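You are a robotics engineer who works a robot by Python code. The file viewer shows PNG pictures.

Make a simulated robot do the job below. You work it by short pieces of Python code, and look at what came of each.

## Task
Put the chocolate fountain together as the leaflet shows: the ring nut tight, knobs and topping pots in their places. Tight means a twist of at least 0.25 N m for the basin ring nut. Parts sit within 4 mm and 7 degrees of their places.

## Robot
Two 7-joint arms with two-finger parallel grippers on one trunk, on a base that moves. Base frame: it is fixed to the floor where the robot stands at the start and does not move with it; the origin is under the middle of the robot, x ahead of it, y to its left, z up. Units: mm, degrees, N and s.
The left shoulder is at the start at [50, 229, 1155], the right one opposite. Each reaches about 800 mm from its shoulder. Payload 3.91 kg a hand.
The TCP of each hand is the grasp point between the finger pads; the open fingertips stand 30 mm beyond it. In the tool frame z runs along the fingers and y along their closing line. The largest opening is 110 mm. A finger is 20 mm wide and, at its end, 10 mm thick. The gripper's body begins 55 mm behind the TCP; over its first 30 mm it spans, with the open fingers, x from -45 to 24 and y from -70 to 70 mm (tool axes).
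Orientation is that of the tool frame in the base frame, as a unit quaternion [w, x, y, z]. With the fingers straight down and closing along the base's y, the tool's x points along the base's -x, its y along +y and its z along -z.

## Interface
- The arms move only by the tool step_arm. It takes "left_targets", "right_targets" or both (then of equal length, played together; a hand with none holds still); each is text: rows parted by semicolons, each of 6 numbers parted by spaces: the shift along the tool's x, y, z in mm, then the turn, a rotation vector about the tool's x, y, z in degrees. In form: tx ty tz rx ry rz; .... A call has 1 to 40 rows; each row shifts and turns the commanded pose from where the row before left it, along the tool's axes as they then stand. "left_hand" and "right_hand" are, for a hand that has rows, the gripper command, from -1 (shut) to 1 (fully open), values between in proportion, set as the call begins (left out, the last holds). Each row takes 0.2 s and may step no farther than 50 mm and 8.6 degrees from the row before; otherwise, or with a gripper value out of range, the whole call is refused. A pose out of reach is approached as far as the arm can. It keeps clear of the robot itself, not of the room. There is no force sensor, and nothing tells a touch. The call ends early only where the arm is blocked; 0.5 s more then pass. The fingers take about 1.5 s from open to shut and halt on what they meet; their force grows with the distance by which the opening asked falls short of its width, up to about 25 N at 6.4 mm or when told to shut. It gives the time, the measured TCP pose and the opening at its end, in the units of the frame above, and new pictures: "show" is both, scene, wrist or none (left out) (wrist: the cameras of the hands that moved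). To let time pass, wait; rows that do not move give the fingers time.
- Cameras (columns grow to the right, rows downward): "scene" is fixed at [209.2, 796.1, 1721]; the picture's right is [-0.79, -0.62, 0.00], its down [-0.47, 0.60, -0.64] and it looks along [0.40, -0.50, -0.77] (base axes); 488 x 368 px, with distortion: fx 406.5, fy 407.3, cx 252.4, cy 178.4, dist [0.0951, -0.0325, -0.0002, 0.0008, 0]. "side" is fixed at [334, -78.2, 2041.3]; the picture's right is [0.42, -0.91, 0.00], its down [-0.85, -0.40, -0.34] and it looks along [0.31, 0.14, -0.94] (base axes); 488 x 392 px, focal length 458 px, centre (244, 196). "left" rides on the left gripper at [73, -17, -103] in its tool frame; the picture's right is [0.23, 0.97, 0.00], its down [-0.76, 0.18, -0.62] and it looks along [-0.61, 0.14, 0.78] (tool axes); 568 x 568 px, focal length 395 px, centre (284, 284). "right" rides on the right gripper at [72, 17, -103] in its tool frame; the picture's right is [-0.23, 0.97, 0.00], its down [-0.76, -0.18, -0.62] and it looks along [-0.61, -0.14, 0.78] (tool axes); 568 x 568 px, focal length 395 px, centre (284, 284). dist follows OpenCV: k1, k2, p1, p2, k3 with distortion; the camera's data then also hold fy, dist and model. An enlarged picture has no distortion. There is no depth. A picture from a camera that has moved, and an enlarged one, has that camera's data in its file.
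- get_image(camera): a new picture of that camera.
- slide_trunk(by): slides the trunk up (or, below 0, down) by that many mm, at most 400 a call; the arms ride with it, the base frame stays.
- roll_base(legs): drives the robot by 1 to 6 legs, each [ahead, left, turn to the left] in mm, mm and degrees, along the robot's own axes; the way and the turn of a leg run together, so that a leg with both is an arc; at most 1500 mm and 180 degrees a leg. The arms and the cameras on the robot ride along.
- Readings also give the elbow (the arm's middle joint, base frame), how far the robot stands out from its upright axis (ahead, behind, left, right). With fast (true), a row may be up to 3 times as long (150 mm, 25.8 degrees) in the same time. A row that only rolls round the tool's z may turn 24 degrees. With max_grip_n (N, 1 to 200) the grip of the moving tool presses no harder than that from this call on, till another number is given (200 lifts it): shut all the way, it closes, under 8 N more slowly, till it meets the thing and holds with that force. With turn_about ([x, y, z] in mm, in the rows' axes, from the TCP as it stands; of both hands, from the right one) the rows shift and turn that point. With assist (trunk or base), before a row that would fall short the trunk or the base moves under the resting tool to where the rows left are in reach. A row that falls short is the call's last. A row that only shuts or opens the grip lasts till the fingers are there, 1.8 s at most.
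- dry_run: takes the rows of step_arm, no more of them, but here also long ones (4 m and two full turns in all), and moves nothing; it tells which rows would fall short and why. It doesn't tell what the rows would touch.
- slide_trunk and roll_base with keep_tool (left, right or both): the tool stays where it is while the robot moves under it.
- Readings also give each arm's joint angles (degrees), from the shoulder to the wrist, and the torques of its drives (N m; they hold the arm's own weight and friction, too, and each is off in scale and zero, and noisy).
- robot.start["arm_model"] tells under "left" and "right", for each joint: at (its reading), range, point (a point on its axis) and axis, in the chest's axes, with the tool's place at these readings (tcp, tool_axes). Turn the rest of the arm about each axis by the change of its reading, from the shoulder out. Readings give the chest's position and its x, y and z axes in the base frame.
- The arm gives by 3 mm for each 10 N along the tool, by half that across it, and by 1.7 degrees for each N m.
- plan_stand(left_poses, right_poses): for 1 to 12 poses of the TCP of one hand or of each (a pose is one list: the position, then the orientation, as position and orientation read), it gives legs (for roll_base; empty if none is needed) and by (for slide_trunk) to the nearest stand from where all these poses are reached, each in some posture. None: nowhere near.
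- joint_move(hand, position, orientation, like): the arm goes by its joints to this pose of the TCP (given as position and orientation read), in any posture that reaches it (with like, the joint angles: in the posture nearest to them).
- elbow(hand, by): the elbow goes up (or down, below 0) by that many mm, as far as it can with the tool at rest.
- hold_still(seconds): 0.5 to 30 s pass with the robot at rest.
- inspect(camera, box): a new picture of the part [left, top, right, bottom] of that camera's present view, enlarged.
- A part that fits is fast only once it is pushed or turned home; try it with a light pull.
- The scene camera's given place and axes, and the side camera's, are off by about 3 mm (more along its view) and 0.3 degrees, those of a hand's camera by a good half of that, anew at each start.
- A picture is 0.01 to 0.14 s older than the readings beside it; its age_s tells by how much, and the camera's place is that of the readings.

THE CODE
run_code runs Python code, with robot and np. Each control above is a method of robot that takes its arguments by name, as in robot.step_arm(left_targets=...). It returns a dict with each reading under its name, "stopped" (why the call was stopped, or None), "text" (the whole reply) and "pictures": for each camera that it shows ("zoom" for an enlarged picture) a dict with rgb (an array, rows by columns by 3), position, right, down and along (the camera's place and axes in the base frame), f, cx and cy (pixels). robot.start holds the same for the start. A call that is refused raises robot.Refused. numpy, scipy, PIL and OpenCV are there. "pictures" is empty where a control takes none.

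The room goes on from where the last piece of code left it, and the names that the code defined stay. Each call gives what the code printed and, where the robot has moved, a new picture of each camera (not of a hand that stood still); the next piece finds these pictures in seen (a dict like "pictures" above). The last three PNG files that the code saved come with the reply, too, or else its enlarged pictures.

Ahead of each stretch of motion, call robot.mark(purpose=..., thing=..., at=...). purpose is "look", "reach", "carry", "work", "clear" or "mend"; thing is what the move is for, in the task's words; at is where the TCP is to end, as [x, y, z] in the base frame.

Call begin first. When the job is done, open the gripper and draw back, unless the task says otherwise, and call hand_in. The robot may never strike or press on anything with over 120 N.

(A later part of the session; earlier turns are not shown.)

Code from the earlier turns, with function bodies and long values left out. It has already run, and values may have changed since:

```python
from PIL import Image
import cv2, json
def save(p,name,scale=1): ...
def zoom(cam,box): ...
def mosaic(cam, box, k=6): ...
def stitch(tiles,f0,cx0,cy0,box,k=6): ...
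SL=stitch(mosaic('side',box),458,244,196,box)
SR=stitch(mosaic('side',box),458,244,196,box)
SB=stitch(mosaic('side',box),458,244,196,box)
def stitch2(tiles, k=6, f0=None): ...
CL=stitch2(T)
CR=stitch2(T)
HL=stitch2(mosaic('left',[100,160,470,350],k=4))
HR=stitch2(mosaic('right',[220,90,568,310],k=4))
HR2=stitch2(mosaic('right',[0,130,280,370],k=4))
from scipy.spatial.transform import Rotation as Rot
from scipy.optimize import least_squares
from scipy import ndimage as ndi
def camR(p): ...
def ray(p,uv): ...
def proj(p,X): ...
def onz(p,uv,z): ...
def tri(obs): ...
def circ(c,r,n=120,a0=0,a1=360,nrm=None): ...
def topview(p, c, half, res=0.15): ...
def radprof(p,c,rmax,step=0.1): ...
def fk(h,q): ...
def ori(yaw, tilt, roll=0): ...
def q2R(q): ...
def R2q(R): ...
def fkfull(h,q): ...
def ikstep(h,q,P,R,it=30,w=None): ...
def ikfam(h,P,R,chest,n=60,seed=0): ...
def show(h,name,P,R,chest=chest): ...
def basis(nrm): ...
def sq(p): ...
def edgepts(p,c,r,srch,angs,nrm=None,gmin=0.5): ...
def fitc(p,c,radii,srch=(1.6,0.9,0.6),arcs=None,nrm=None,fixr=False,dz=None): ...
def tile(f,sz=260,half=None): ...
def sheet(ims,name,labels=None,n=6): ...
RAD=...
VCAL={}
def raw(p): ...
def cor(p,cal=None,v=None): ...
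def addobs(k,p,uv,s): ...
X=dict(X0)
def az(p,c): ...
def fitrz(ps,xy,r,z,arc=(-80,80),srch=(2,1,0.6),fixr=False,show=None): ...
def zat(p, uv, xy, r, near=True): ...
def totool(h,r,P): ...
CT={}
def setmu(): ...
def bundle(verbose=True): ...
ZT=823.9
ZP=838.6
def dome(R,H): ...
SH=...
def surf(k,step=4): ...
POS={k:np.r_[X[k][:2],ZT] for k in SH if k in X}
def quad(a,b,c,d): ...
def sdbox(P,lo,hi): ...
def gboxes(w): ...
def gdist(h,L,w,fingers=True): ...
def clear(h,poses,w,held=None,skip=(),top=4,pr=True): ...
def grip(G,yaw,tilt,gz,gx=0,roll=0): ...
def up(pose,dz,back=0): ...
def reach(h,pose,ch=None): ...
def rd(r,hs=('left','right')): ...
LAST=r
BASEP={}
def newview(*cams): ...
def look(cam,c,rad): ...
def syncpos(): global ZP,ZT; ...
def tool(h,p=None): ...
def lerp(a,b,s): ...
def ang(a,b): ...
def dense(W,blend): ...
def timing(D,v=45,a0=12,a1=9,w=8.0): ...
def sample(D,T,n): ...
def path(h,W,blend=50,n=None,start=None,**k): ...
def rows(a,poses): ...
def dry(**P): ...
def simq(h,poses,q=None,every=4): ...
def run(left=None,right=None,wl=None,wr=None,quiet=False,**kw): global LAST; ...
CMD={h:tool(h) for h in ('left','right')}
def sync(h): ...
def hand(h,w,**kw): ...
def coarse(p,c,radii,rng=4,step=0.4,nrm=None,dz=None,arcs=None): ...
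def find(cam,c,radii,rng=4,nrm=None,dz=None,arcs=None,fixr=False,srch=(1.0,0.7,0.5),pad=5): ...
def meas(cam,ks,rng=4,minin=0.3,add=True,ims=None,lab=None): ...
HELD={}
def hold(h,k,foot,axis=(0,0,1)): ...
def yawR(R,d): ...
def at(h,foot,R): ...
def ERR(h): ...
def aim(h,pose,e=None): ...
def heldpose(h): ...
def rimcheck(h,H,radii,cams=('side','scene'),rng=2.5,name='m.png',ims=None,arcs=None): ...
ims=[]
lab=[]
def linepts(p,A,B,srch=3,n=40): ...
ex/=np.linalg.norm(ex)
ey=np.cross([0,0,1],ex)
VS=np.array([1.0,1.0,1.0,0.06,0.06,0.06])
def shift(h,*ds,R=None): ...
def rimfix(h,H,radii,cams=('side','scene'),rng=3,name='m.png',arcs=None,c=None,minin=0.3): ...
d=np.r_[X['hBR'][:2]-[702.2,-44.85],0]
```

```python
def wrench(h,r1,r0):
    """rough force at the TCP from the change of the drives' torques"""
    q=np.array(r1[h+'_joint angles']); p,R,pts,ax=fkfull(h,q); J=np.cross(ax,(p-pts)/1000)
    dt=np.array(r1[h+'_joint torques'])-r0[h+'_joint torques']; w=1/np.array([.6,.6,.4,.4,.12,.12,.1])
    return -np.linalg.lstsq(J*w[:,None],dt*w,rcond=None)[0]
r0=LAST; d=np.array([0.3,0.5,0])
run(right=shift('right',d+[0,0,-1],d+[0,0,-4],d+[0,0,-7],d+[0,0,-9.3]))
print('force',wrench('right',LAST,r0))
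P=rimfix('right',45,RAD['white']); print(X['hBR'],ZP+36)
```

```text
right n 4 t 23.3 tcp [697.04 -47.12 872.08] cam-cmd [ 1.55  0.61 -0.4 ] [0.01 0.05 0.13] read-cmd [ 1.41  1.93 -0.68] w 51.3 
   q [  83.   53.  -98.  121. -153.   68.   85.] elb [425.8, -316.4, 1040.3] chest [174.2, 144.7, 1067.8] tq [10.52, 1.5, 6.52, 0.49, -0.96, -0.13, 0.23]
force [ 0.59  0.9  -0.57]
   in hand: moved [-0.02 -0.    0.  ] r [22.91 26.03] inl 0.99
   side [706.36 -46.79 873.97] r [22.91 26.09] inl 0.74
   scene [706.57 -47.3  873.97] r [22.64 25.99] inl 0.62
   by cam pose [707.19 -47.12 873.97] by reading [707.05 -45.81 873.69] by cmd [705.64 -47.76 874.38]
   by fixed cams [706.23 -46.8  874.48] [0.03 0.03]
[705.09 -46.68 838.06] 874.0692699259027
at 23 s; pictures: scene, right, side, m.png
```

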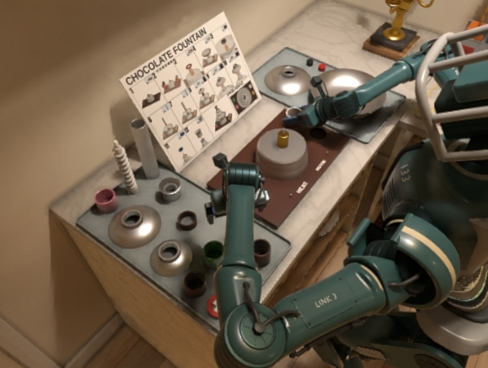

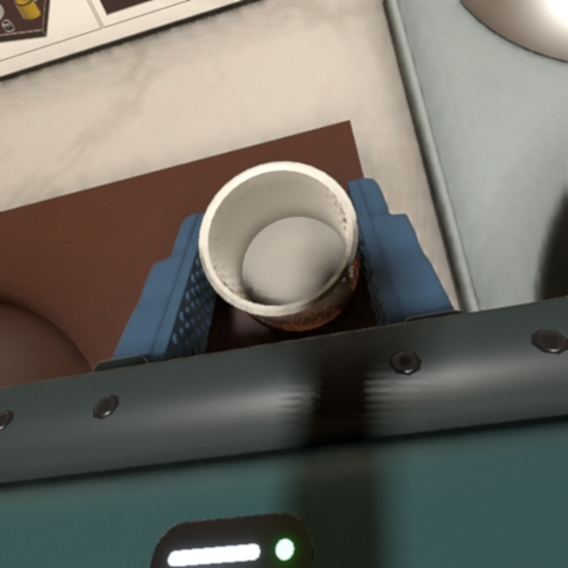

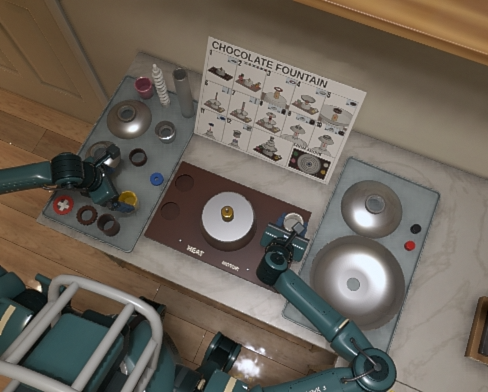

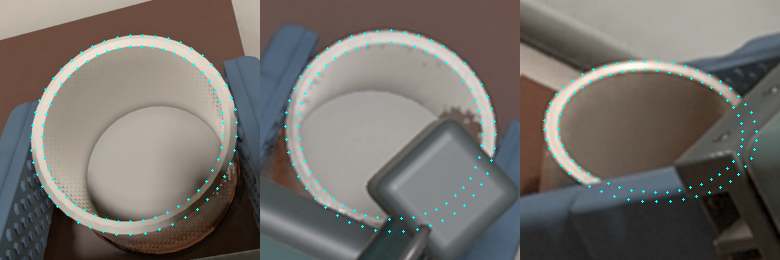

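```python
robot.mark(purpose='clear',thing='white topping pot',at=up(CMD['right'],60,15)[0].round(0).tolist())
hand('right',68,quiet=True); POS['white']=np.r_[706.2,-46.8,ZP-9]; HELD.pop('right')
gK=grip(X['black']-[0,0,5],-20,33,24,-5); hK=up(gK,45,8)
W=[up(CMD['right'],75,15),up(hK,50,10),hK]
pr=path('right',W,blend=[55,45],a1=5); clear('right',pr,68); print(reach('right',gK))
gY=grip(X['yellow']-[0,0,9],-35,18,12)
pl=path('left',[up(gY,40,6),gY],blend=30,v=25,a1=4); clear('left',pl,110); clear('left',pl,70); print(len(pl),len(pr))
dry(left=pl+[pl[-1]]*(len(pr)-len(pl)),right=pr)
robot.mark(purpose='reach',thing='yellow topping pot (left hand), black knob (right hand)',at=gY[0].round(0).tolist())
run(left=pl,right=pr,wl=70)
ims=[];lab=[]; fY=meas('left',['yellow'],ims=ims,lab=lab,add=False)['yellow']; T=tool('left'); print('in tool',(fY['c']-T[0])@T[1])
meas('side',['white'],add=False)
save(look('right',X['black']-[0,0,6],22),'a.png')
```

```text
clear right white 7.1 tip-@0; plate 16.4 tip+@0; tray 31.6 @0; housing 33.3 rail@0
569.0
  clear left green 3.2 fing-@6; tray 15.8 @6; plate 17.7 tip+@6; yellow 28.9 tip+@3
  clear left yellow 8.9 tip+@3; green 11.9 fing-@6; tray 15.8 @6; spL 31.2 fing+@6
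7 16
every row is in reach
left n 16 t 27.5 tcp [572.23 391.91 869.9 ] cam-cmd [-0.92  3.69 -0.82] [-0.13  0.1   0.09] read-cmd [-2.35  0.27 -0.52] w 70.0 
   q [ 114.   68. -123.  127.  -97.   60.   24.] elb [344.4, 659.0, 1121.8] chest [173.5, 144.6, 1075.5] tq [7.69, -2.61, 5.12, -0.78, -0.09, -0.36, -0.02]
right n 16 t 27.5 tcp [ 834.8  -349.68  906.88] cam-cmd [ 2.66  0.56 -1.56] [-0.03  0.13  0.02] read-cmd [ 1.77  0.13 -1.54] w 68.2 
   q [  89.   50.  -90.   53. -104.   59.   27.] elb [436.9, -308.1, 1070.8] chest [173.5, 144.6, 1075.5] tq [13.6, 0.94, 5.39, -0.54, -0.21, -0.64, 0.13]
   left yellow d [-0.14  2.6 ] r [22.82 25.81] inl 0.98 
in tool [4.24 0.45 3.05]
   side white d [-2.03  1.05] r [23.07 25.77] inl 0.18 SKIP
at 28 s; pictures: scene, right, left, side, a.png
```

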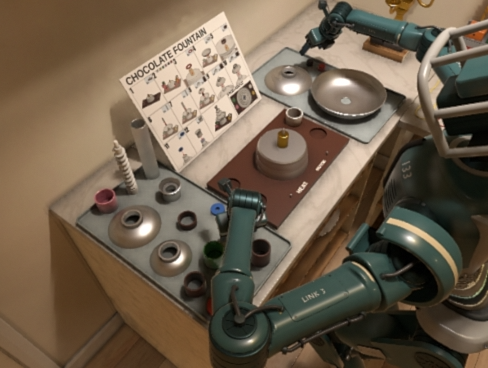

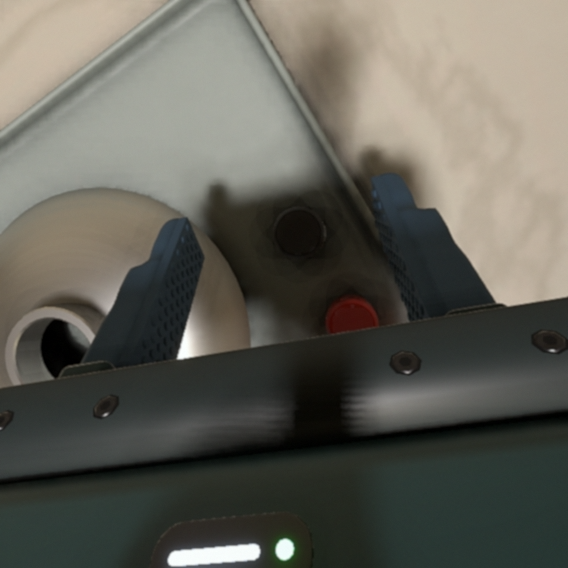

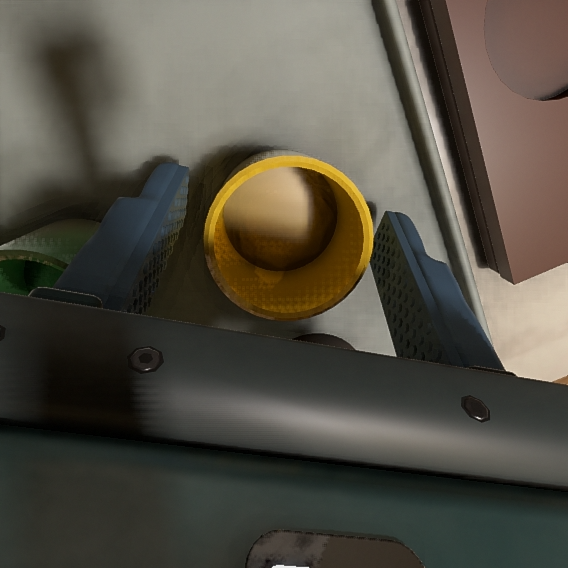

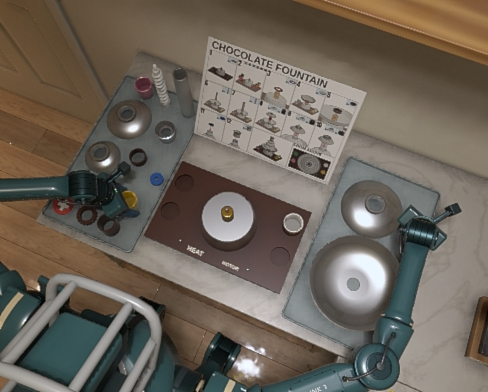

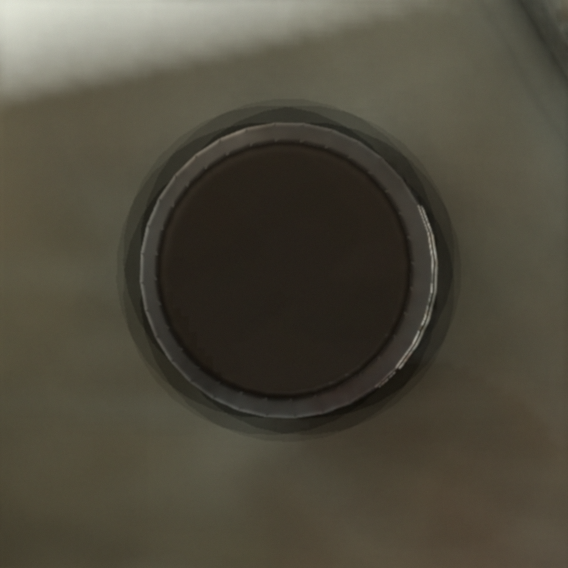

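```python
cSL,cSR,cSB,cCL,cCR,cHL,cHR,cHR2=[cor(p) for p in (SL,SR,SB,CL,CR,HL,HR,HR2)]
LINES={}
for nm,a,b,rngs in (('back','cBR','cBL',{'s':(cSB,.02,.98),'c':(cCR,.7,.98),'c2':(cCR,.02,.3),'r':(cHR,.02,.45)}),('right','cFR','cBR',{'s':(cSB,.02,.98),'r':(cHR,.02,.98),'c':(cCR,.2,.98)}),('left','cBL','cFL',{'s':(cSB,.02,.98),'l':(cHL,.35,.98),'c':(cCR,.02,.98)}),('front','cFL','cFR',{'r':(cHR,.1,.98),'l':(cHL,.02,.3),'s':(cSB,.02,.4),'c':(cCR,.02,.5)})):
    A,B=X[a].copy(),X[b].copy(); S=[];O=[]
    for k,(p,s0,s1) in rngs.items():
        P,o=linepts(p,A+s0*(B-A),A+s1*(B-A),srch=1.5,n=60); s=(P-A)@(B-A)/((B-A)@(B-A))
        so=least_squares(lambda x:x[0]*(1-s)+x[1]*s-o,[0,0],loss='cauchy',f_scale=0.1); print(nm,k,np.round([so.x[0]*(1-t)+so.x[1]*t for t in (s0,s1)],2),np.median(np.abs(so.fun)).round(2))
        S.append(s);O.append(o)
    s=np.concatenate(S);o=np.concatenate(O); so=least_squares(lambda x:x[0]*(1-s)+x[1]*s-o,[0,0],loss='cauchy',f_scale=0.15)
    nn=np.cross([0,0,1],(B-A)/np.linalg.norm(B-A)); LINES[nm]=(A+so.x[0]*nn,B+so.x[1]*nn); print(nm,LINES[nm],np.degrees(np.arctan2(*(LINES[nm][1]-LINES[nm][0])[[1,0]])))
print('housing foot',fitrz([cSB,cCR,cHR],X['boss'],77.4,ZP,arc=(-50,50),srch=(1.5,1,.6)))
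hand('left',0)
f=meas('left',['yellow'],add=False)['yellow']; hold('left','yellow',f['c']-[0,0,45])
R=ori(-35,18); tgt=X['hFR']
W=[up(CMD['left'],95),at('left',[548,113,925],R),at('left',tgt+[-8,20,65],R),at('left',tgt+[0,0,6],R)]
pl=path('left',W,blend=[60,120,45],a1=4); clear('left',pl[2:-1],52,held=HELD['left'],skip=('plate',)); dry(left=pl)
robot.mark(purpose='carry',thing='yellow topping pot',at=at('left',tgt-[0,0,9],R)[0].round(0).tolist())
r=run(left=pl)
save(look('left',tgt,50),'a.png',1.5)
```

```text
back s [-0.22 -0.62] 0.03
back c [-0.36 -0.63] 0.02
back c2 [-0.15 -0.41] 0.03
back r [ 0.11 -0.02] 0.02
back (array([766.13, -80.65, 838.06]), array([753.47, 314.65, 838.06])) 91.83461626202453
right s [-0.76  0.05] 0.04
right r [-0.78  0.21] 0.02
right c [-0.61  0.12] 0.06
right (array([526.75, -88.57, 838.07]), array([765.98, -80.51, 838.06])) 1.930539545054914
left s [-0.26  0.03] 0.03
left l [-0.96 -1.03] 0.02
left c [0.08 0.08] 0.07
left (array([752.87, 314.77, 838.06]), array([513.72, 307.11, 838.06])) -178.16535226601022
front r [ 0.02 -0.14] 0.04
front l [-0.04 -0.27] 0.06
front s [ 0.31 -1.71] 0.28
front c [-0.02 -0.15] 0.04
front (array([513.67, 307.13, 838.06]), array([526.58, -87.79, 838.07])) -88.12684705895151
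housing foot (np.float64(77.68), np.float64(838.16), 0.04)
left n 1 t 28.7 tcp [572.16 391.86 869.89] cam-cmd [-0.99  3.63 -0.82] [-0.11  0.09  0.09] read-cmd [-2.35  0.27 -0.52] w 50.5 
   q [ 114.   68. -123.  127.  -97.   60.   24.] elb [344.4, 659.0, 1121.8] chest [173.5, 144.6, 1075.5] tq [7.73, -2.69, 5.01, -0.77, -0.09, -0.34, -0.03]
   left yellow d [-0.01  2.89] r [22.84 25.82] inl 0.95 
held ('yellow', array([-9.7 , -0.06, 45.83]), array([ 0.31,  0.  , -0.95]))
  clear left housing 11.3 held@9; spL 32.7 held@0; white 36.8 tip-@16; tray 39.4 @16
every row is in reach
left n 20 t 33.1 tcp [611.92 -44.85 890.11] cam-cmd [ 0.82  2.03 -0.54] [-0.08  0.1   0.17] read-cmd [ 0.3   1.69 -1.05] w 50.5 
   q [ 105.  -15. -108.   73.  -84.   62.   54.] elb [507.3, 271.0, 1144.6] chest [173.6, 144.6, 1075.0] tq [11.63, 2.46, 4.91, -2.64, -0.38, -0.37, 0.01]
at 33 s; pictures: scene, left, side, a.png
```

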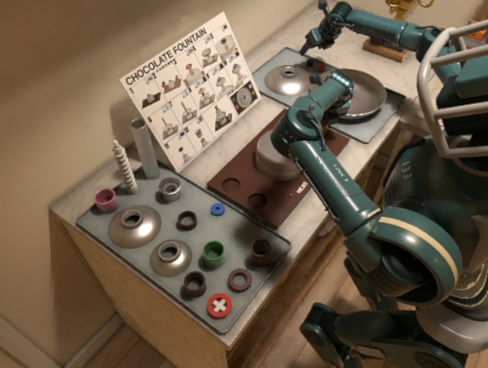

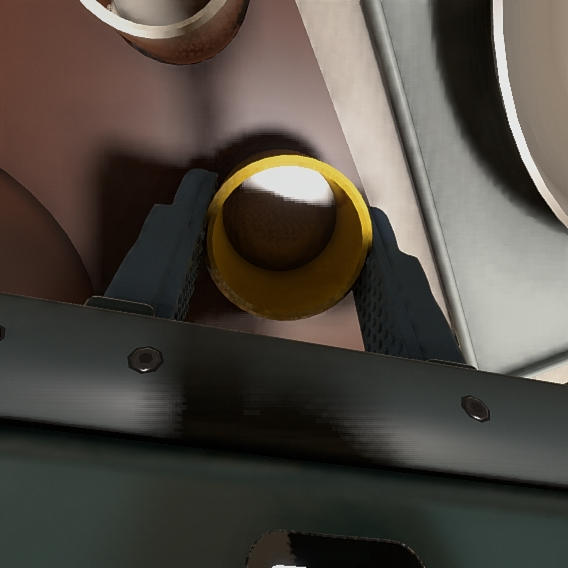

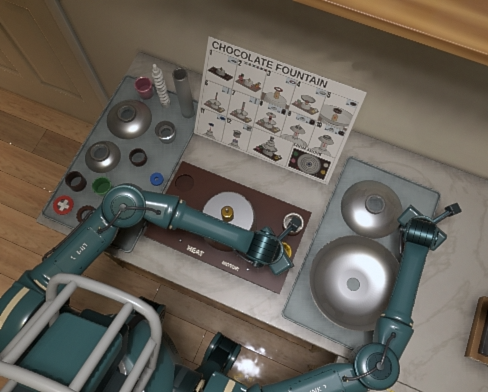

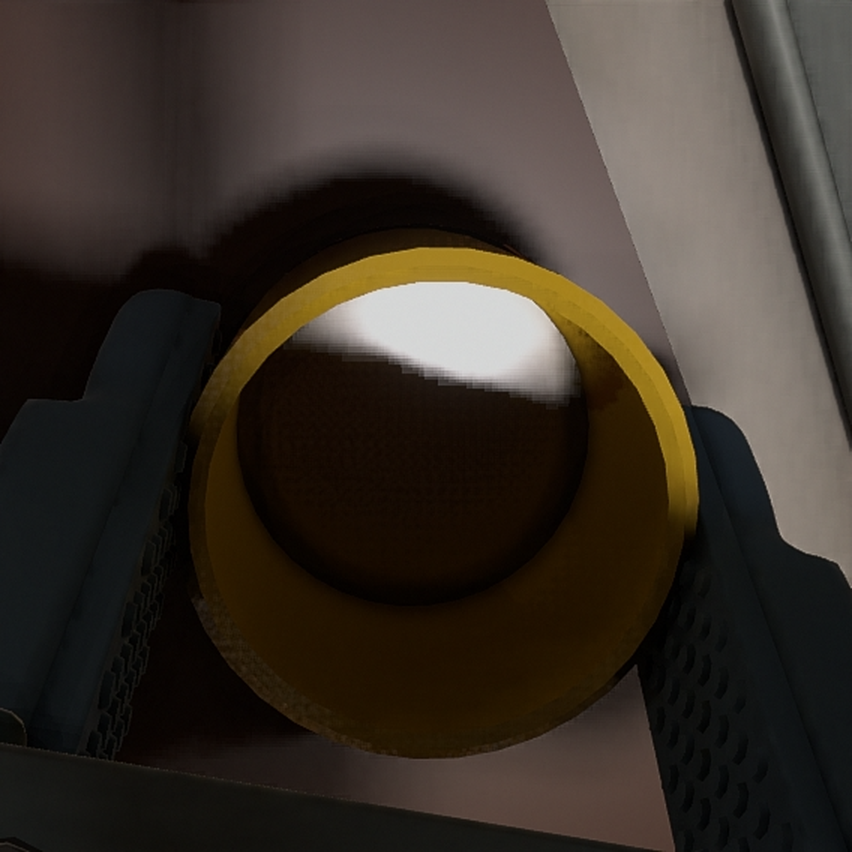

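```python
newview('side','scene')
X['whiteP']=np.array([706.2,-46.8,ZP+36]); RAD['whiteP']=RAD['white']
f=meas('side',['whiteP'],add=False)['whiteP']; X['whiteP']=f['c']
f=fitc(cSR,np.r_[X['basin'][:2],ZT+43],[121.8],srch=(2,1,.6)); print('basin',f['c'],f['r']); X['basin']=f['c']; RAD['basin']=list(f['r'])
X['hfoot']=np.r_[X['boss'][:2],ZP]; RAD['hfoot']=[77.7]; RAD['housetop']=[65.95]
def visible(h,p,P,w=None):
    """not hidden by the gripper or by what it holds"""
    T=tool(h); L=(np.atleast_2d(P)-T[0])@T[1]; C=CT[h]; w=LAST[h+'_grip_width'] if w is None else w
    ok=np.ones(len(L),bool); S=np.linspace(0.03,1,70)[:,None,None]*(L-C)[None]+C; S=S.reshape(-1,3)
    for k,(lo,hi) in gboxes(w).items():
        if k in('house','motor'): continue
        if k=='rail': lo=[-24,-70,-72]; hi=[24.5,70,-54.5]
        ok&=(sdbox(S,lo,hi).reshape(70,-1).min(0)>0.3)
    if h in HELD:
        k,F,n=HELD[h]; pr=np.array(SH[k],float); Q=S-F; z=Q@n; r=np.linalg.norm(Q-z[:,None]*n,axis=1)
        ok&=~(((z>0)&(z<pr[:,1].max())&(r<np.interp(z,pr[:,1],pr[:,0])+0.3)).reshape(70,-1).any(0))
    uv=proj(p,P); H,W=p['rgb'].shape[:2]
    return ok&(uv[:,0]>4)&(uv[:,0]<W-4)&(uv[:,1]>4)&(uv[:,1]<H-4)&((np.atleast_2d(P)-p['position'])@p['along']>20)
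def loc(h,circles=(),lines=(),srch=(3,1.5,.7),name='loc.png',arcs={}):
    b=BASEP[h]; vid=b['vid']; VCAL.setdefault(vid,np.zeros(6))
    if '_full' not in b:
        A=stitch2(mosaic(h,[0,0,568,385],k=2.9)); A['cam']=h; A['vid']=vid; b['_full']=A
    A=b['_full']
    for s in srch:
        p=cor(A); D=[]
        for k in circles:
            for r in RAD[k]:
                an=np.arange(0,360,min(3,120/r))
                if k in arcs:
                    a0=az(p,X[k]); an=np.arange(a0+arcs[k][0],a0+arcs[k][1],min(3,120/r))
                P=X[k]+np.c_[r*np.cos(np.radians(an)),r*np.sin(np.radians(an)),0*an]; an=an[visible(h,p,P)]
                if len(an)<3: continue
                a,rr,g=edgepts(p,X[k],r,min(s,1.4) if len(RAD[k])>1 and abs(RAD[k][1]-RAD[k][0])<4.5 else s,an)
                D.append((k,r,proj(p,X[k]+np.c_[rr*np.cos(a),rr*np.sin(a),0*a])))
        for k in lines:
            a,bb=LINES[k]; Q=a+np.linspace(0,1,160)[:,None]*(bb-a); m=visible(h,p,Q)
            if m.sum()<3: continue
            P,o=linepts(p,a,bb,srch=s,n=160); P=P[visible(h,p,P)]; D.append((k,None,proj(p,P)))
        def res(v,split=False):
            q=cor(A,v=v); o=[]
            for k,r,uv in D:
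                d=np.c_[(uv[:,0]-q['cx'])/q['f'],(uv[:,1]-q['cy'])/q['f'],np.ones(len(uv))]@camR(q)
                z=X[k][2] if r else LINES[k][0][2]; P=q['position']+d*((z-q['position'][2])/d[:,2])[:,None]
                if r: e=np.linalg.norm(P[:,:2]-X[k][:2],axis=1)-r
                else:
                    a,bb=LINES[k]; e=(P-a)@np.cross([0,0,1],(bb-a)/np.linalg.norm(bb-a))
                o.append(e)
            if split: return o
            sc=max(0.15,s/4)
            return np.r_[np.concatenate([np.sign(e)*np.sqrt(np.log1p((e/sc)**2))*sc/0.2*np.sqrt(4/max(len(e),15)) for e in o]),v/VS/1.2]
        so=least_squares(res,VCAL[vid]+1e-4); VCAL[vid]=so.x
    es=res(so.x,True); cov=np.linalg.inv(so.jac.T@so.jac); Rc=camR(b)
    print('  loc shift',Rc.T@so.x[:3],'+-',np.sqrt(np.diag(Rc.T@cov[:3,:3]@Rc)),'|',' '.join('%s:%d/%.2f/%.2f'%(k,len(e),np.median(e),np.median(np.abs(e))) for (k,r,uv),e in zip(D,es) if len(e)))
    im=(255*(A['rgb']/255.)**0.55).astype(np.uint8)
    for (k,r,uv),e in zip(D,es):
        for u,ee in zip(uv,e): cv2.circle(im,(int(u[0]),int(u[1])),2,(0,255,0) if abs(ee)<0.3 else (255,0,0),-1)
    Image.fromarray(im).resize((int(im.shape[1]*.6),int(im.shape[0]*.6)),Image.LANCZOS).save(name)
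    T=tool(h); print('  tcp',T[0],'-cmd',T[0]-CMD[h][0]); return T
def inhand(h,H,radii,rng=2,arcs=None,upd=True,ims=None):
    F,n=heldpose(h); f=find(h,F+H*n,radii,rng,nrm=n,arcs=arcs); d=f['c']-(F+H*n)
    print('   in hand moved',d,'r',f['r'],'inl %.2f'%f['inl'])
    if ims is not None: ims.append(tile(f))
    return f
loc('left',['hfoot','whiteP','basin','hFR'],['right'],arcs={'hfoot':(-70,70)})
inhand('left',45,RAD['yellow']); print('foot',heldpose('left')[0],'hole',X['hFR'])
```

```text
side whiteP d [-0.15  0.02] r [22.85 26.1 ] inl 0.86 
basin [ 633.05 -253.73  866.31] [122.05]
  loc shift [ 0.34 -1.15 -0.5 ] +- [0.2  0.21 0.16] | hfoot:27/0.05/0.05 whiteP:27/0.02/0.05 whiteP:32/-0.02/0.05 basin:40/-0.07/0.08 hFR:7/-0.58/0.58 right:53/0.03/0.03
  tcp [612.29 -45.96 889.6 ] -cmd [ 1.19  0.92 -1.05]
   in hand moved [ 0.03 -0.02 -0.  ] r [22.84 25.84] inl 0.92
foot [616.31 -48.79 843.01] hole [615.18 -49.67 838.06]
at 33 s; pictures: loc.png
```

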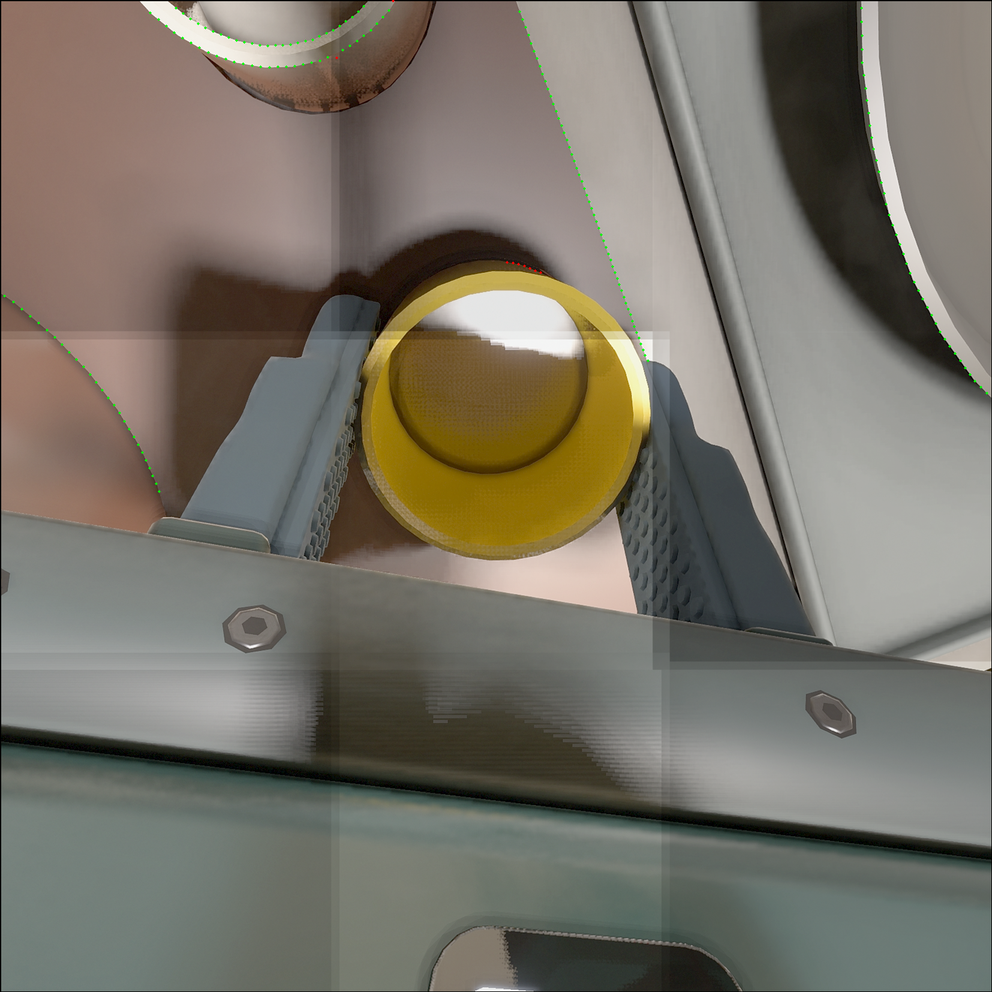

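```python
def lower(h,tgt,dz_end,first=0.0,step=3.0,**kw):
    """correct sideways, then sink so that the foot ends at tgt.z+dz_end"""
    F,n=heldpose(h); d=np.r_[np.array(tgt[:2])-F[:2],0]; dz=tgt[2]+dz_end-F[2]
    n=max(1,int(np.ceil(abs(dz-first)/step)))
    ds=([d*0.6+[0,0,first/2]] if np.linalg.norm(d)>2 else [])+[d+[0,0,first]]+[d+[0,0,first+(dz-first)*(i+1)/n] for i in range(n)]
    print('  lower by',d[:2],round(dz,2)); r0=LAST
    r=run(**{h:shift(h,*ds)},**kw); print('  force',wrench(h,r,r0)); return r
lower('left',X['hFR'],-3.5,first=-1)
loc('left',['hfoot','whiteP','basin'],['right'],arcs={'hfoot':(-70,70)})
inhand('left',45,RAD['yellow']); F=heldpose('left')[0]; print('foot',F,'hole',X['hFR'])
if F[2]<ZP-2 and np.linalg.norm(F[:2]-X['hFR'][:2])<1.5:
    lower('left',X['hFR'],-9.7,first=-1)
    loc('left',['hfoot','whiteP','basin'],['right'],arcs={'hfoot':(-70,70)})
    inhand('left',45,RAD['yellow']); F=heldpose('left')[0]; print('foot',F,'hole',X['hFR'])
```

```text
lower by [-1.12 -0.88] -8.45
left n 4 t 34.4 tcp [609.68 -45.29 883.75] cam-cmd [-0.3   2.47  1.55] [-0.17  0.03  0.1 ] read-cmd [-0.38  1.66 -1.  ] w 50.5 
   q [ 104.  -16. -109.   73.  -85.   62.   54.] elb [511.7, 272.2, 1142.2] chest [173.7, 144.7, 1075.0] tq [11.66, 1.21, 5.11, -2.32, 0.15, -0.3, 0.0]
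  force [ 2.7  -0.52 -0.54]
  loc shift [ 0.62 -0.94 -1.56] +- [0.19 0.22 0.17] | hfoot:23/0.03/0.05 whiteP:16/0.02/0.03 whiteP:24/-0.01/0.05 basin:34/-0.11/0.11 right:51/0.07/0.07
  tcp [610.32 -46.2  882.19] -cmd [ 0.34  1.56 -0.01]
   in hand moved [ 0.03 -0.02  0.  ] r [22.84 25.83] inl 0.88
foot [614.39 -49.11 835.61] hole [615.18 -49.67 838.06]
  lower by [ 0.8  -0.56] -7.24
left n 4 t 35.6 tcp [609.55 -45.56 875.58] cam-cmd [-1.23  2.76  0.63] [-0.2  -0.06  0.12] read-cmd [-1.78  0.82  0.84] w 50.5 
   q [ 104.  -16. -109.   73.  -85.   61.   54.] elb [509.1, 272.7, 1139.2] chest [173.7, 144.5, 1075.0] tq [11.28, 1.89, 4.5, -1.46, 0.29, -0.14, 0.0]
  force [ 0.65 -1.    1.14]
  loc shift [-2.05 -1.88  0.36] +- [0.25 0.23 0.23] | hfoot:20/0.16/0.38 whiteP:12/-0.21/0.21 basin:24/0.02/0.34 right:48/0.05/0.05
  tcp [607.46 -47.49 875.95] -cmd [-3.32  0.83  1.  ]
   in hand moved [ 0.03 -0.02  0.  ] r [22.83 25.84] inl 0.90
foot [611.57 -50.44 829.38] hole [615.18 -49.67 838.06]
at 36 s; pictures: scene, left, side, loc.png
```

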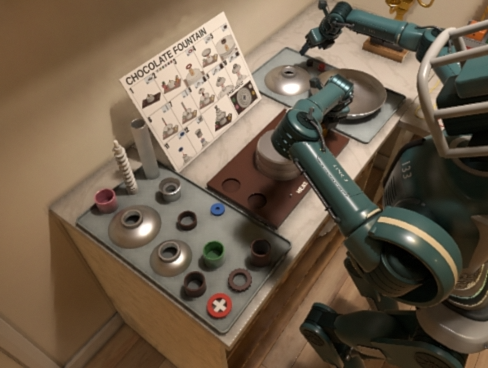

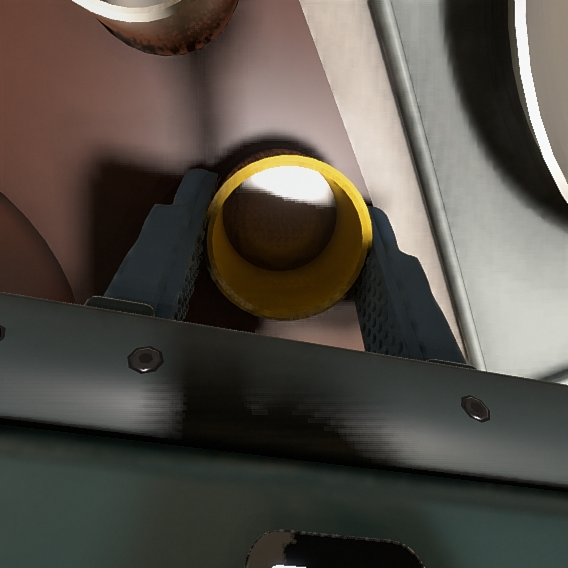

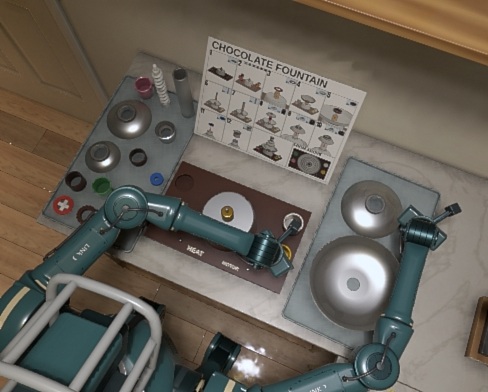

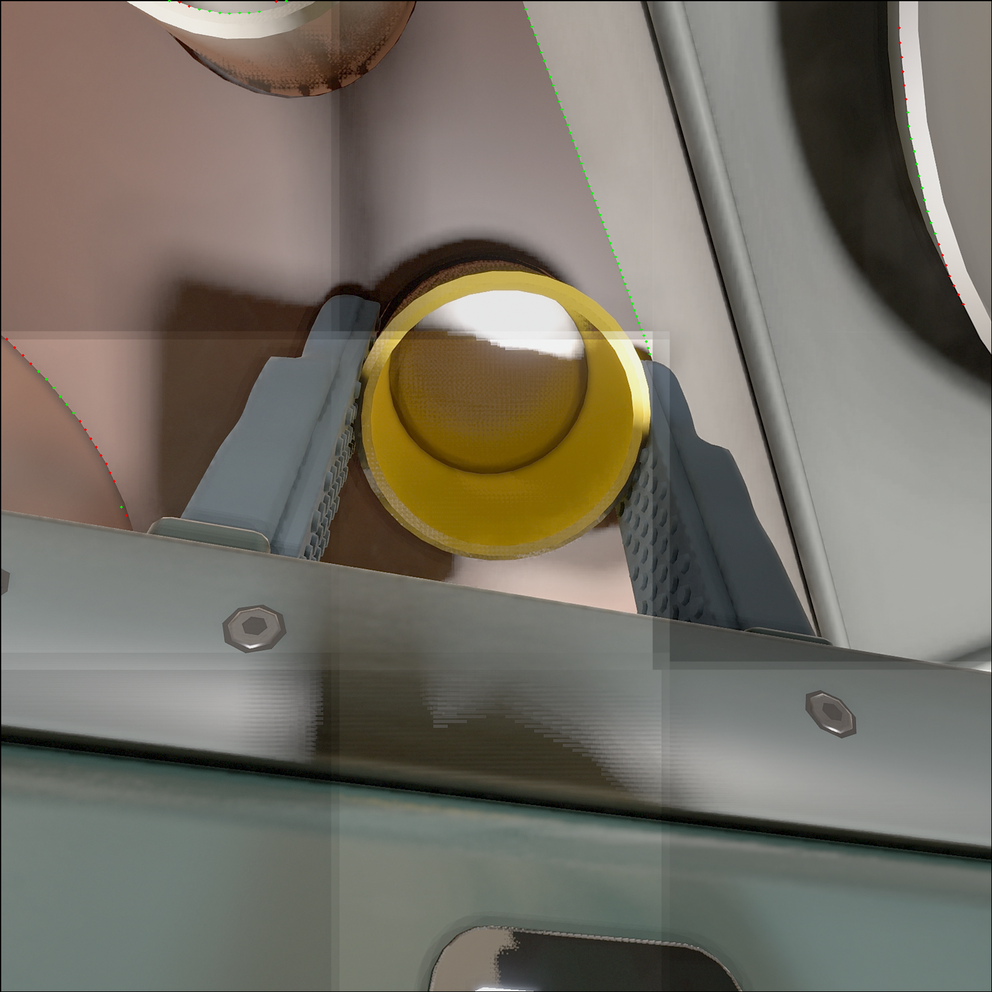

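```python
ELAST={'left':np.array([0.3,1.5,0.]),'right':np.array([1.,0.3,-0.5])}
def fuse(h,wc=1.5):
    b=BASEP[h]; VCAL[b['vid']]=np.zeros(6); Tc=tool(h)[0]
    P=(Tc+np.array(LAST[h+'_position'])+wc*(CMD[h][0]+ELAST[h]))/(2+wc)
    VCAL[b['vid']]=np.r_[camR(b)@(P-Tc),0,0,0]; b['_prior']=VCAL[b['vid']].copy()
_run0=run
def run(left=None,right=None,**kw):
    q=kw.pop('quiet',False); r=_run0(left=left,right=right,quiet=True,**kw)
    for h,p in (('left',left),('right',right)):
        if p is None or r['stopped']: continue
        long=np.linalg.norm(p[-1][0]-p[0][0])>40
        if long: ELAST[h]=ELAST[h]*0.6
        fuse(h,0.8 if long else 1.5); T=tool(h); ELAST[h]=T[0]-CMD[h][0]
        if not q: print(h,'n',len(p),'t',r['time_s'],'tcp',T[0],'-cmd',ELAST[h],np.degrees(Rot.from_matrix(T[1]@CMD[h][1].T).as_rotvec()),'w',r[h+'_grip_width'],'\n   q',np.round(r[h+'_joint angles']),'elb',r[h+'_elbow'],'chest z',r['chest position'][2],'tq',r[h+'_joint torques'])
    return r
import inspect as _i
_loc0=loc
def loc(h,*a,**k):
    k.setdefault('srch',(1.6,1.0,.6)); T=_loc0(h,*a,**k); ELAST[h]=T[0]-CMD[h][0]; return T
fuse('left'); loc('left',['hfoot','whiteP','basin'],['right'],arcs={'hfoot':(-70,70)}); F=heldpose('left')[0]; print('foot',F,'hole',X['hFR'])
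```

```text
loc shift [ 1.08 -1.78  0.45] +- [0.19 0.22 0.15] | hfoot:22/0.05/0.06 whiteP:12/0.03/0.07 whiteP:23/-0.01/0.05 basin:30/-0.07/0.07 right:48/0.07/0.07
  tcp [610.65 -47.33 876.03] -cmd [-0.13  1.    1.07]
foot [614.79 -50.26 829.46] hole [615.18 -49.67 838.06]
at 36 s; pictures: loc.png
```

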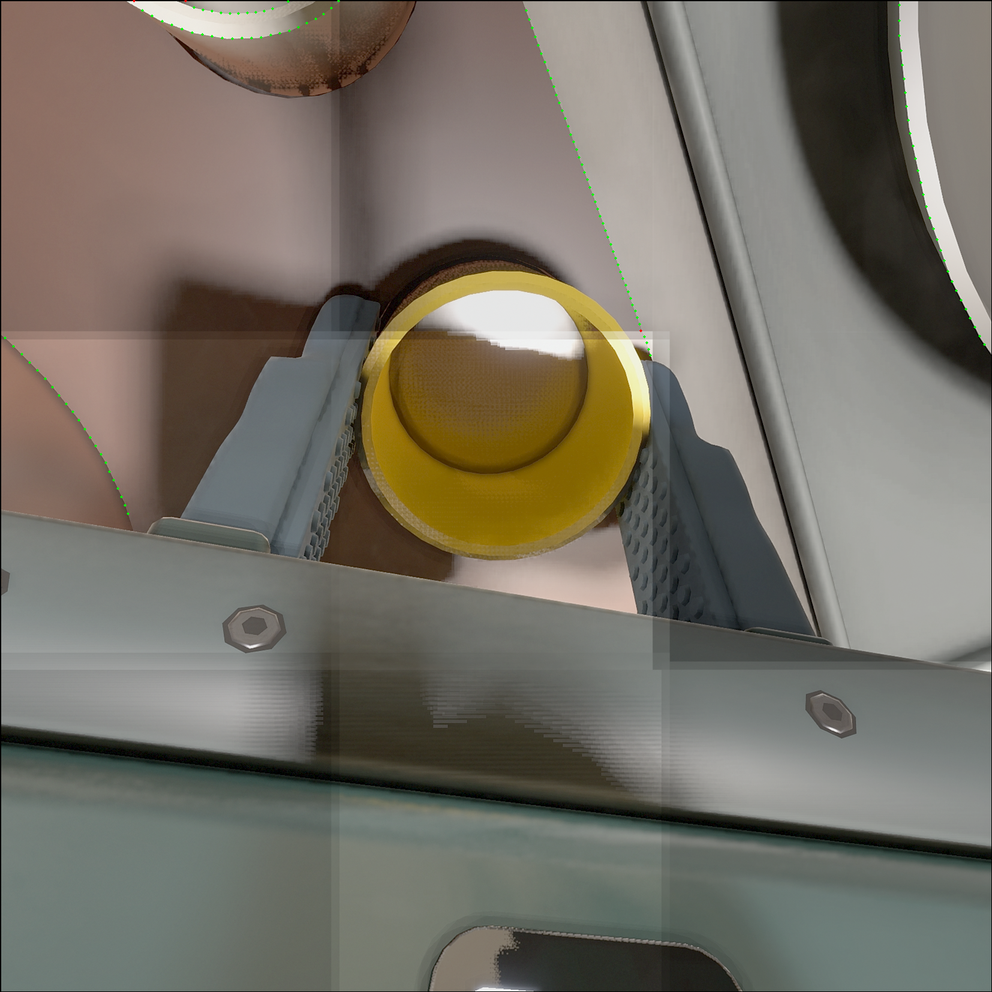

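```python
def release(h,w,thing,pos):
    robot.mark(purpose='clear',thing=thing,at=up(CMD[h],50,10)[0].round(0).tolist())
    hand(h,w,quiet=True); POS[HELD[h][0]]=np.array(pos,float); HELD.pop(h)
release('left',68,'yellow topping pot',[614.8,-50.3,ZP-9])
gG=grip(X['green']-[0,0,9],-35,20,12); e=np.array([0,1.,0])
W=[up(CMD['left'],85,8),(np.array([550,113,975.]),gG[1]),up(gG,80,10),aim('left',gG,e)]
pl=path('left',W,blend=[50,120,45],a1=4); clear('left',pl,68); dry(left=pl)
robot.mark(purpose='reach',thing='green topping pot',at=gG[0].round(0).tolist())
run(left=pl)
f=meas('left',['green'],add=False)['green']; T=tool('left'); print('in tool',(f['c']-T[0])@T[1])
```

```text
clear left green 7.2 tip-@21; yellow 7.3 tip-@0; plate 14.0 tip+@0; tray 15.7 @21
every row is in reach
left n 22 t 40.9 tcp [579.45 474.43 869.99] -cmd [-0.66  1.67 -0.59] [ 0.07  0.04 -0.06] w 67.7 
   q [ 112.   82. -119.  121.  -92.   62.    3.] elb [277.8, 679.4, 1087.2] chest z 1074.9 tq [6.05, -2.56, 5.4, -0.21, 0.04, -0.37, -0.07]
   left green d [-0.94  0.09] r [22.93 25.93] inl 0.97 
in tool [3.38 0.63 3.01]
at 41 s; pictures: scene, left, side, 322_zoom.png
```

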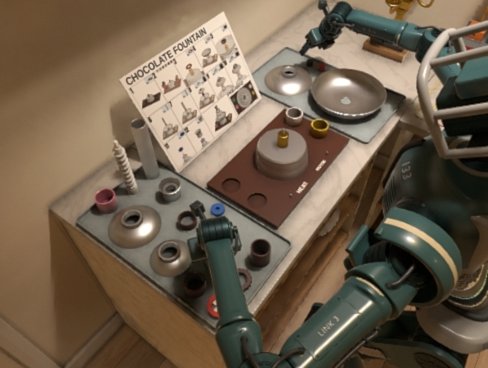

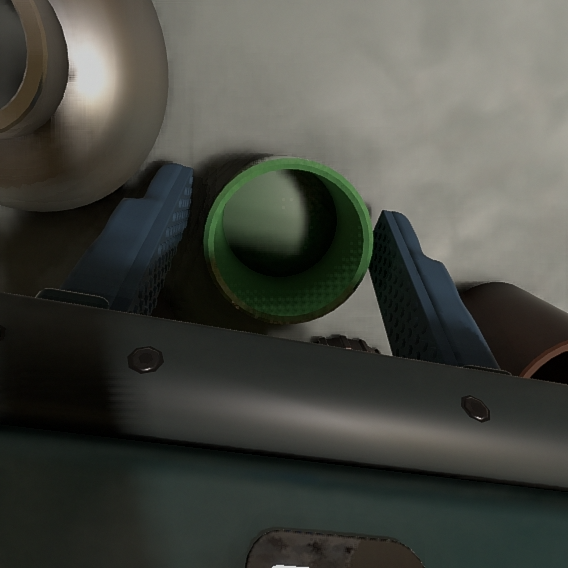

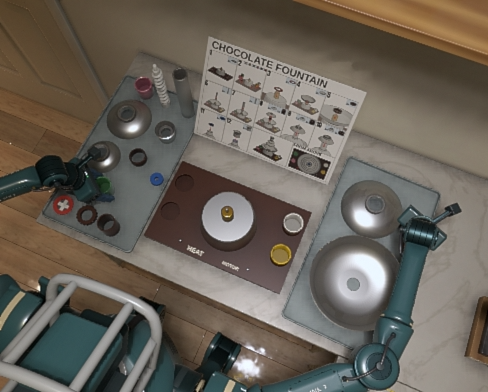

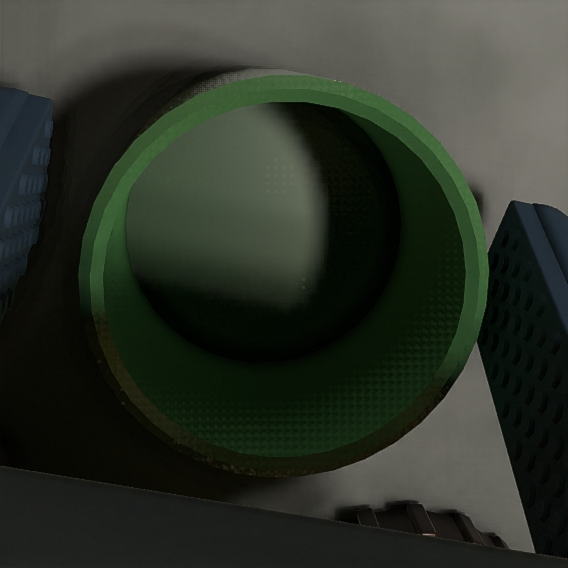

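```python
def grab(h,k,H,radii=None,**kw):
    r=hand(h,0,quiet=True,**kw); f=find(h,X[k],radii or RAD[k],3)
    print('   grip w',r[h+'_grip_width'],'d',f['c']-X[k],'r',f['r'],'inl %.2f'%f['inl']); hold(h,k,f['c']-[0,0,H]); return f
newview('side','scene')
for k,c in (('yellowP',[614.8,-50.3,ZP+36]),('whiteP',X['whiteP'])):
    RAD[k]=RAD['white']; X[k]=np.array(c); o=[find(cam,X[k],RAD[k],2) for cam in ('side','scene')]; P,e=tri([(f['p'],f['uv']) for f in o]); print(k,P,e); X[k]=P
grab('left','green',45)
R=ori(-25,20); tgt=X['hBL']
W=[up(CMD['left'],60),at('left',tgt+[-8,14,50],R),at('left',tgt+[0,-0.8,5],R)]
pl=path('left',W,blend=[45,40],a1=4); clear('left',pl[2:-1],52,held=HELD['left'],skip=('plate',)); dry(left=pl)
robot.mark(purpose='carry',thing='green topping pot',at=at('left',tgt-[0,0,9],R)[0].round(0).tolist())
r=run(left=pl)
loc('left',['hfoot','blue'],['back','left'],arcs={'hfoot':(-70,70)}); inhand('left',45,RAD['green']); print('foot',heldpose('left')[0],'hole',tgt)
```

```text
yellowP [614.58 -50.48 874.16] [0.09 0.09]
whiteP [706.   -46.8  874.33] [0.02 0.02]
   grip w 50.4 d [-0.59  0.7   0.  ] r [22.9  25.89] inl 0.90
held ('green', array([-11.78,   0.11,  45.2 ]), array([ 0.34, -0.  , -0.94]))
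  clear left tray 38.2 @10; blue 40.0 held@10; spM 51.4 held@0; spL 54.3 tip+@0
every row is in reach
left n 14 t 45.1 tcp [690.58 279.21 888.56] -cmd [-0.2   1.11 -1.02] [ 0.05  0.22 -0.24] w 50.4 
   q [ 109.   37. -116.  102.  -91.   57.   40.] elb [469.3, 545.5, 1151.8] chest z 1074.7 tq [12.64, -0.61, 5.77, -2.16, -0.32, -0.41, 0.02]
  loc shift [ 0.52 -0.41  0.39] +- [0.22 0.24 0.2 ] | hfoot:65/-0.00/0.07 blue:28/-0.02/0.05 back:47/0.01/0.01 left:38/0.02/0.04
  tcp [691.37 278.79 888.76] -cmd [ 0.58  0.69 -0.82]
   in hand moved [ 0.01 -0.   -0.  ] r [22.9 25.9] inl 0.93
foot [695.11 276.86 842.24] hole [694.72 276.95 838.07]
at 45 s; pictures: scene, left, side, loc.png
```

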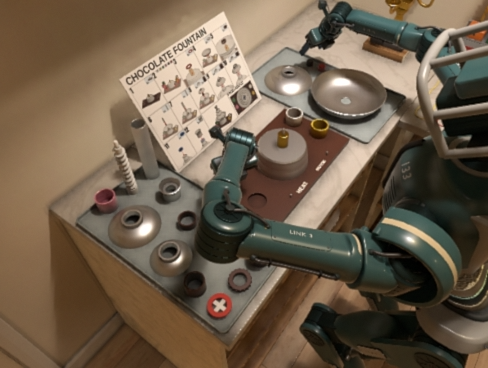

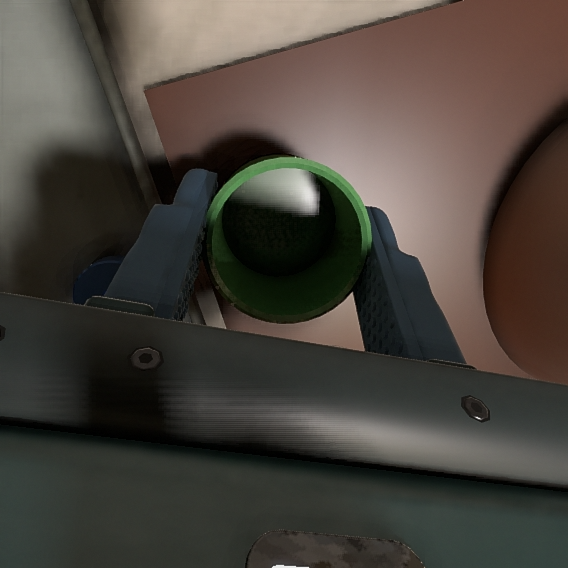

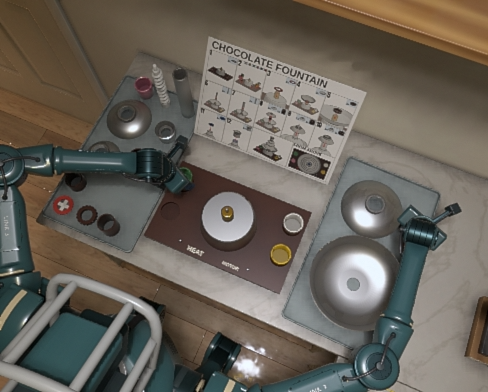

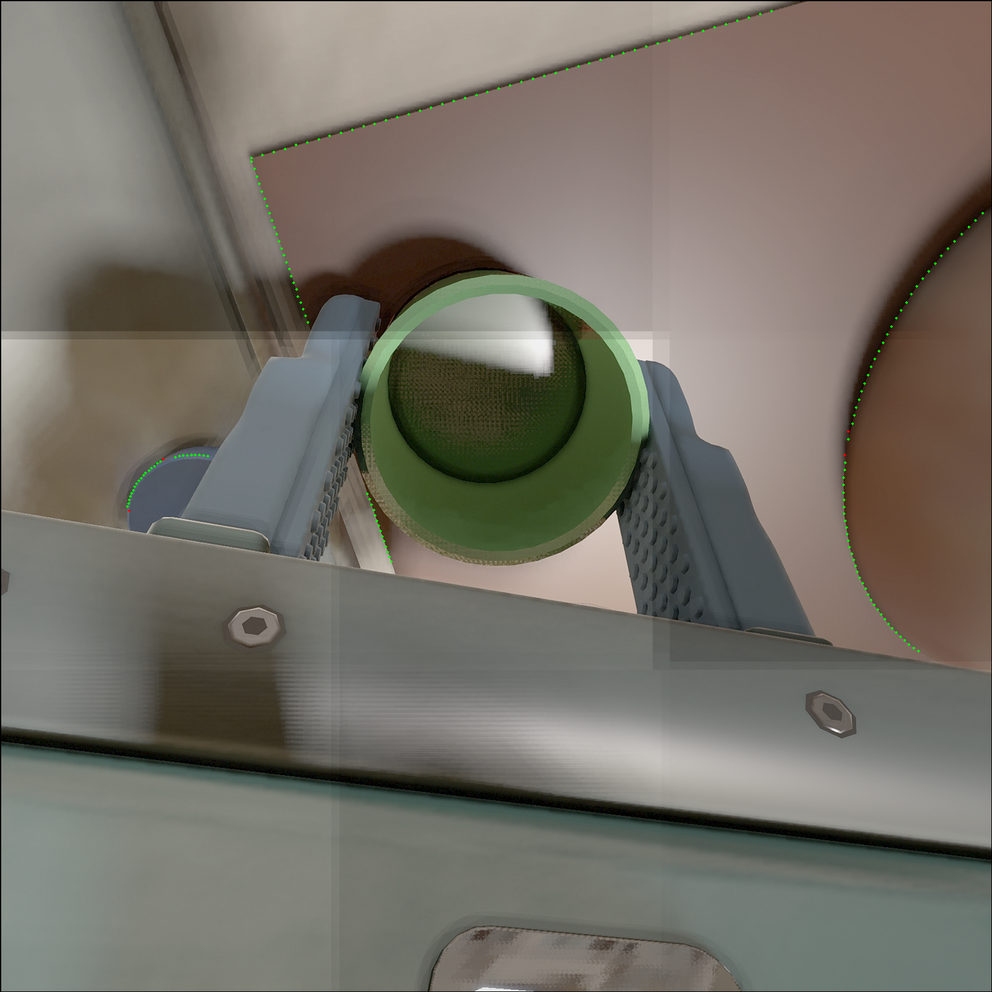

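```python
lower('left',X['hBL'],-9.8,first=-2,step=3)
loc('left',['hfoot','blue'],['back','left'],arcs={'hfoot':(-70,70)}); inhand('left',45,RAD['green']); print('foot',heldpose('left')[0],'hole',tgt)
```

```text
lower by [-0.39  0.09] -13.97
left n 5 t 46.5 tcp [690.21 278.85 874.65] -cmd [-0.18  0.66 -0.96] [ 0.04  0.07 -0.18] w 50.4 
   q [ 108.   36. -117.  102.  -93.   56.   41.] elb [474.2, 544.7, 1145.0] chest z 1074.8 tq [12.02, -0.38, 4.97, -1.38, -0.15, -0.3, 0.0]
  force [ 1.12 -0.05  1.38]
  loc shift [ 0.76 -1.03  0.61] +- [0.21 0.23 0.18] | hfoot:52/0.01/0.05 blue:27/-0.01/0.06 back:40/-0.02/0.04 left:40/-0.02/0.02
  tcp [690.35 278.41 875.88] -cmd [-0.05  0.22  0.27]
   in hand moved [ 0.01  0.   -0.  ] r [22.9 25.9] inl 0.94
foot [694.23 276.46 829.37] hole [694.72 276.95 838.07]
at 47 s; pictures: scene, left, side, loc.png
```

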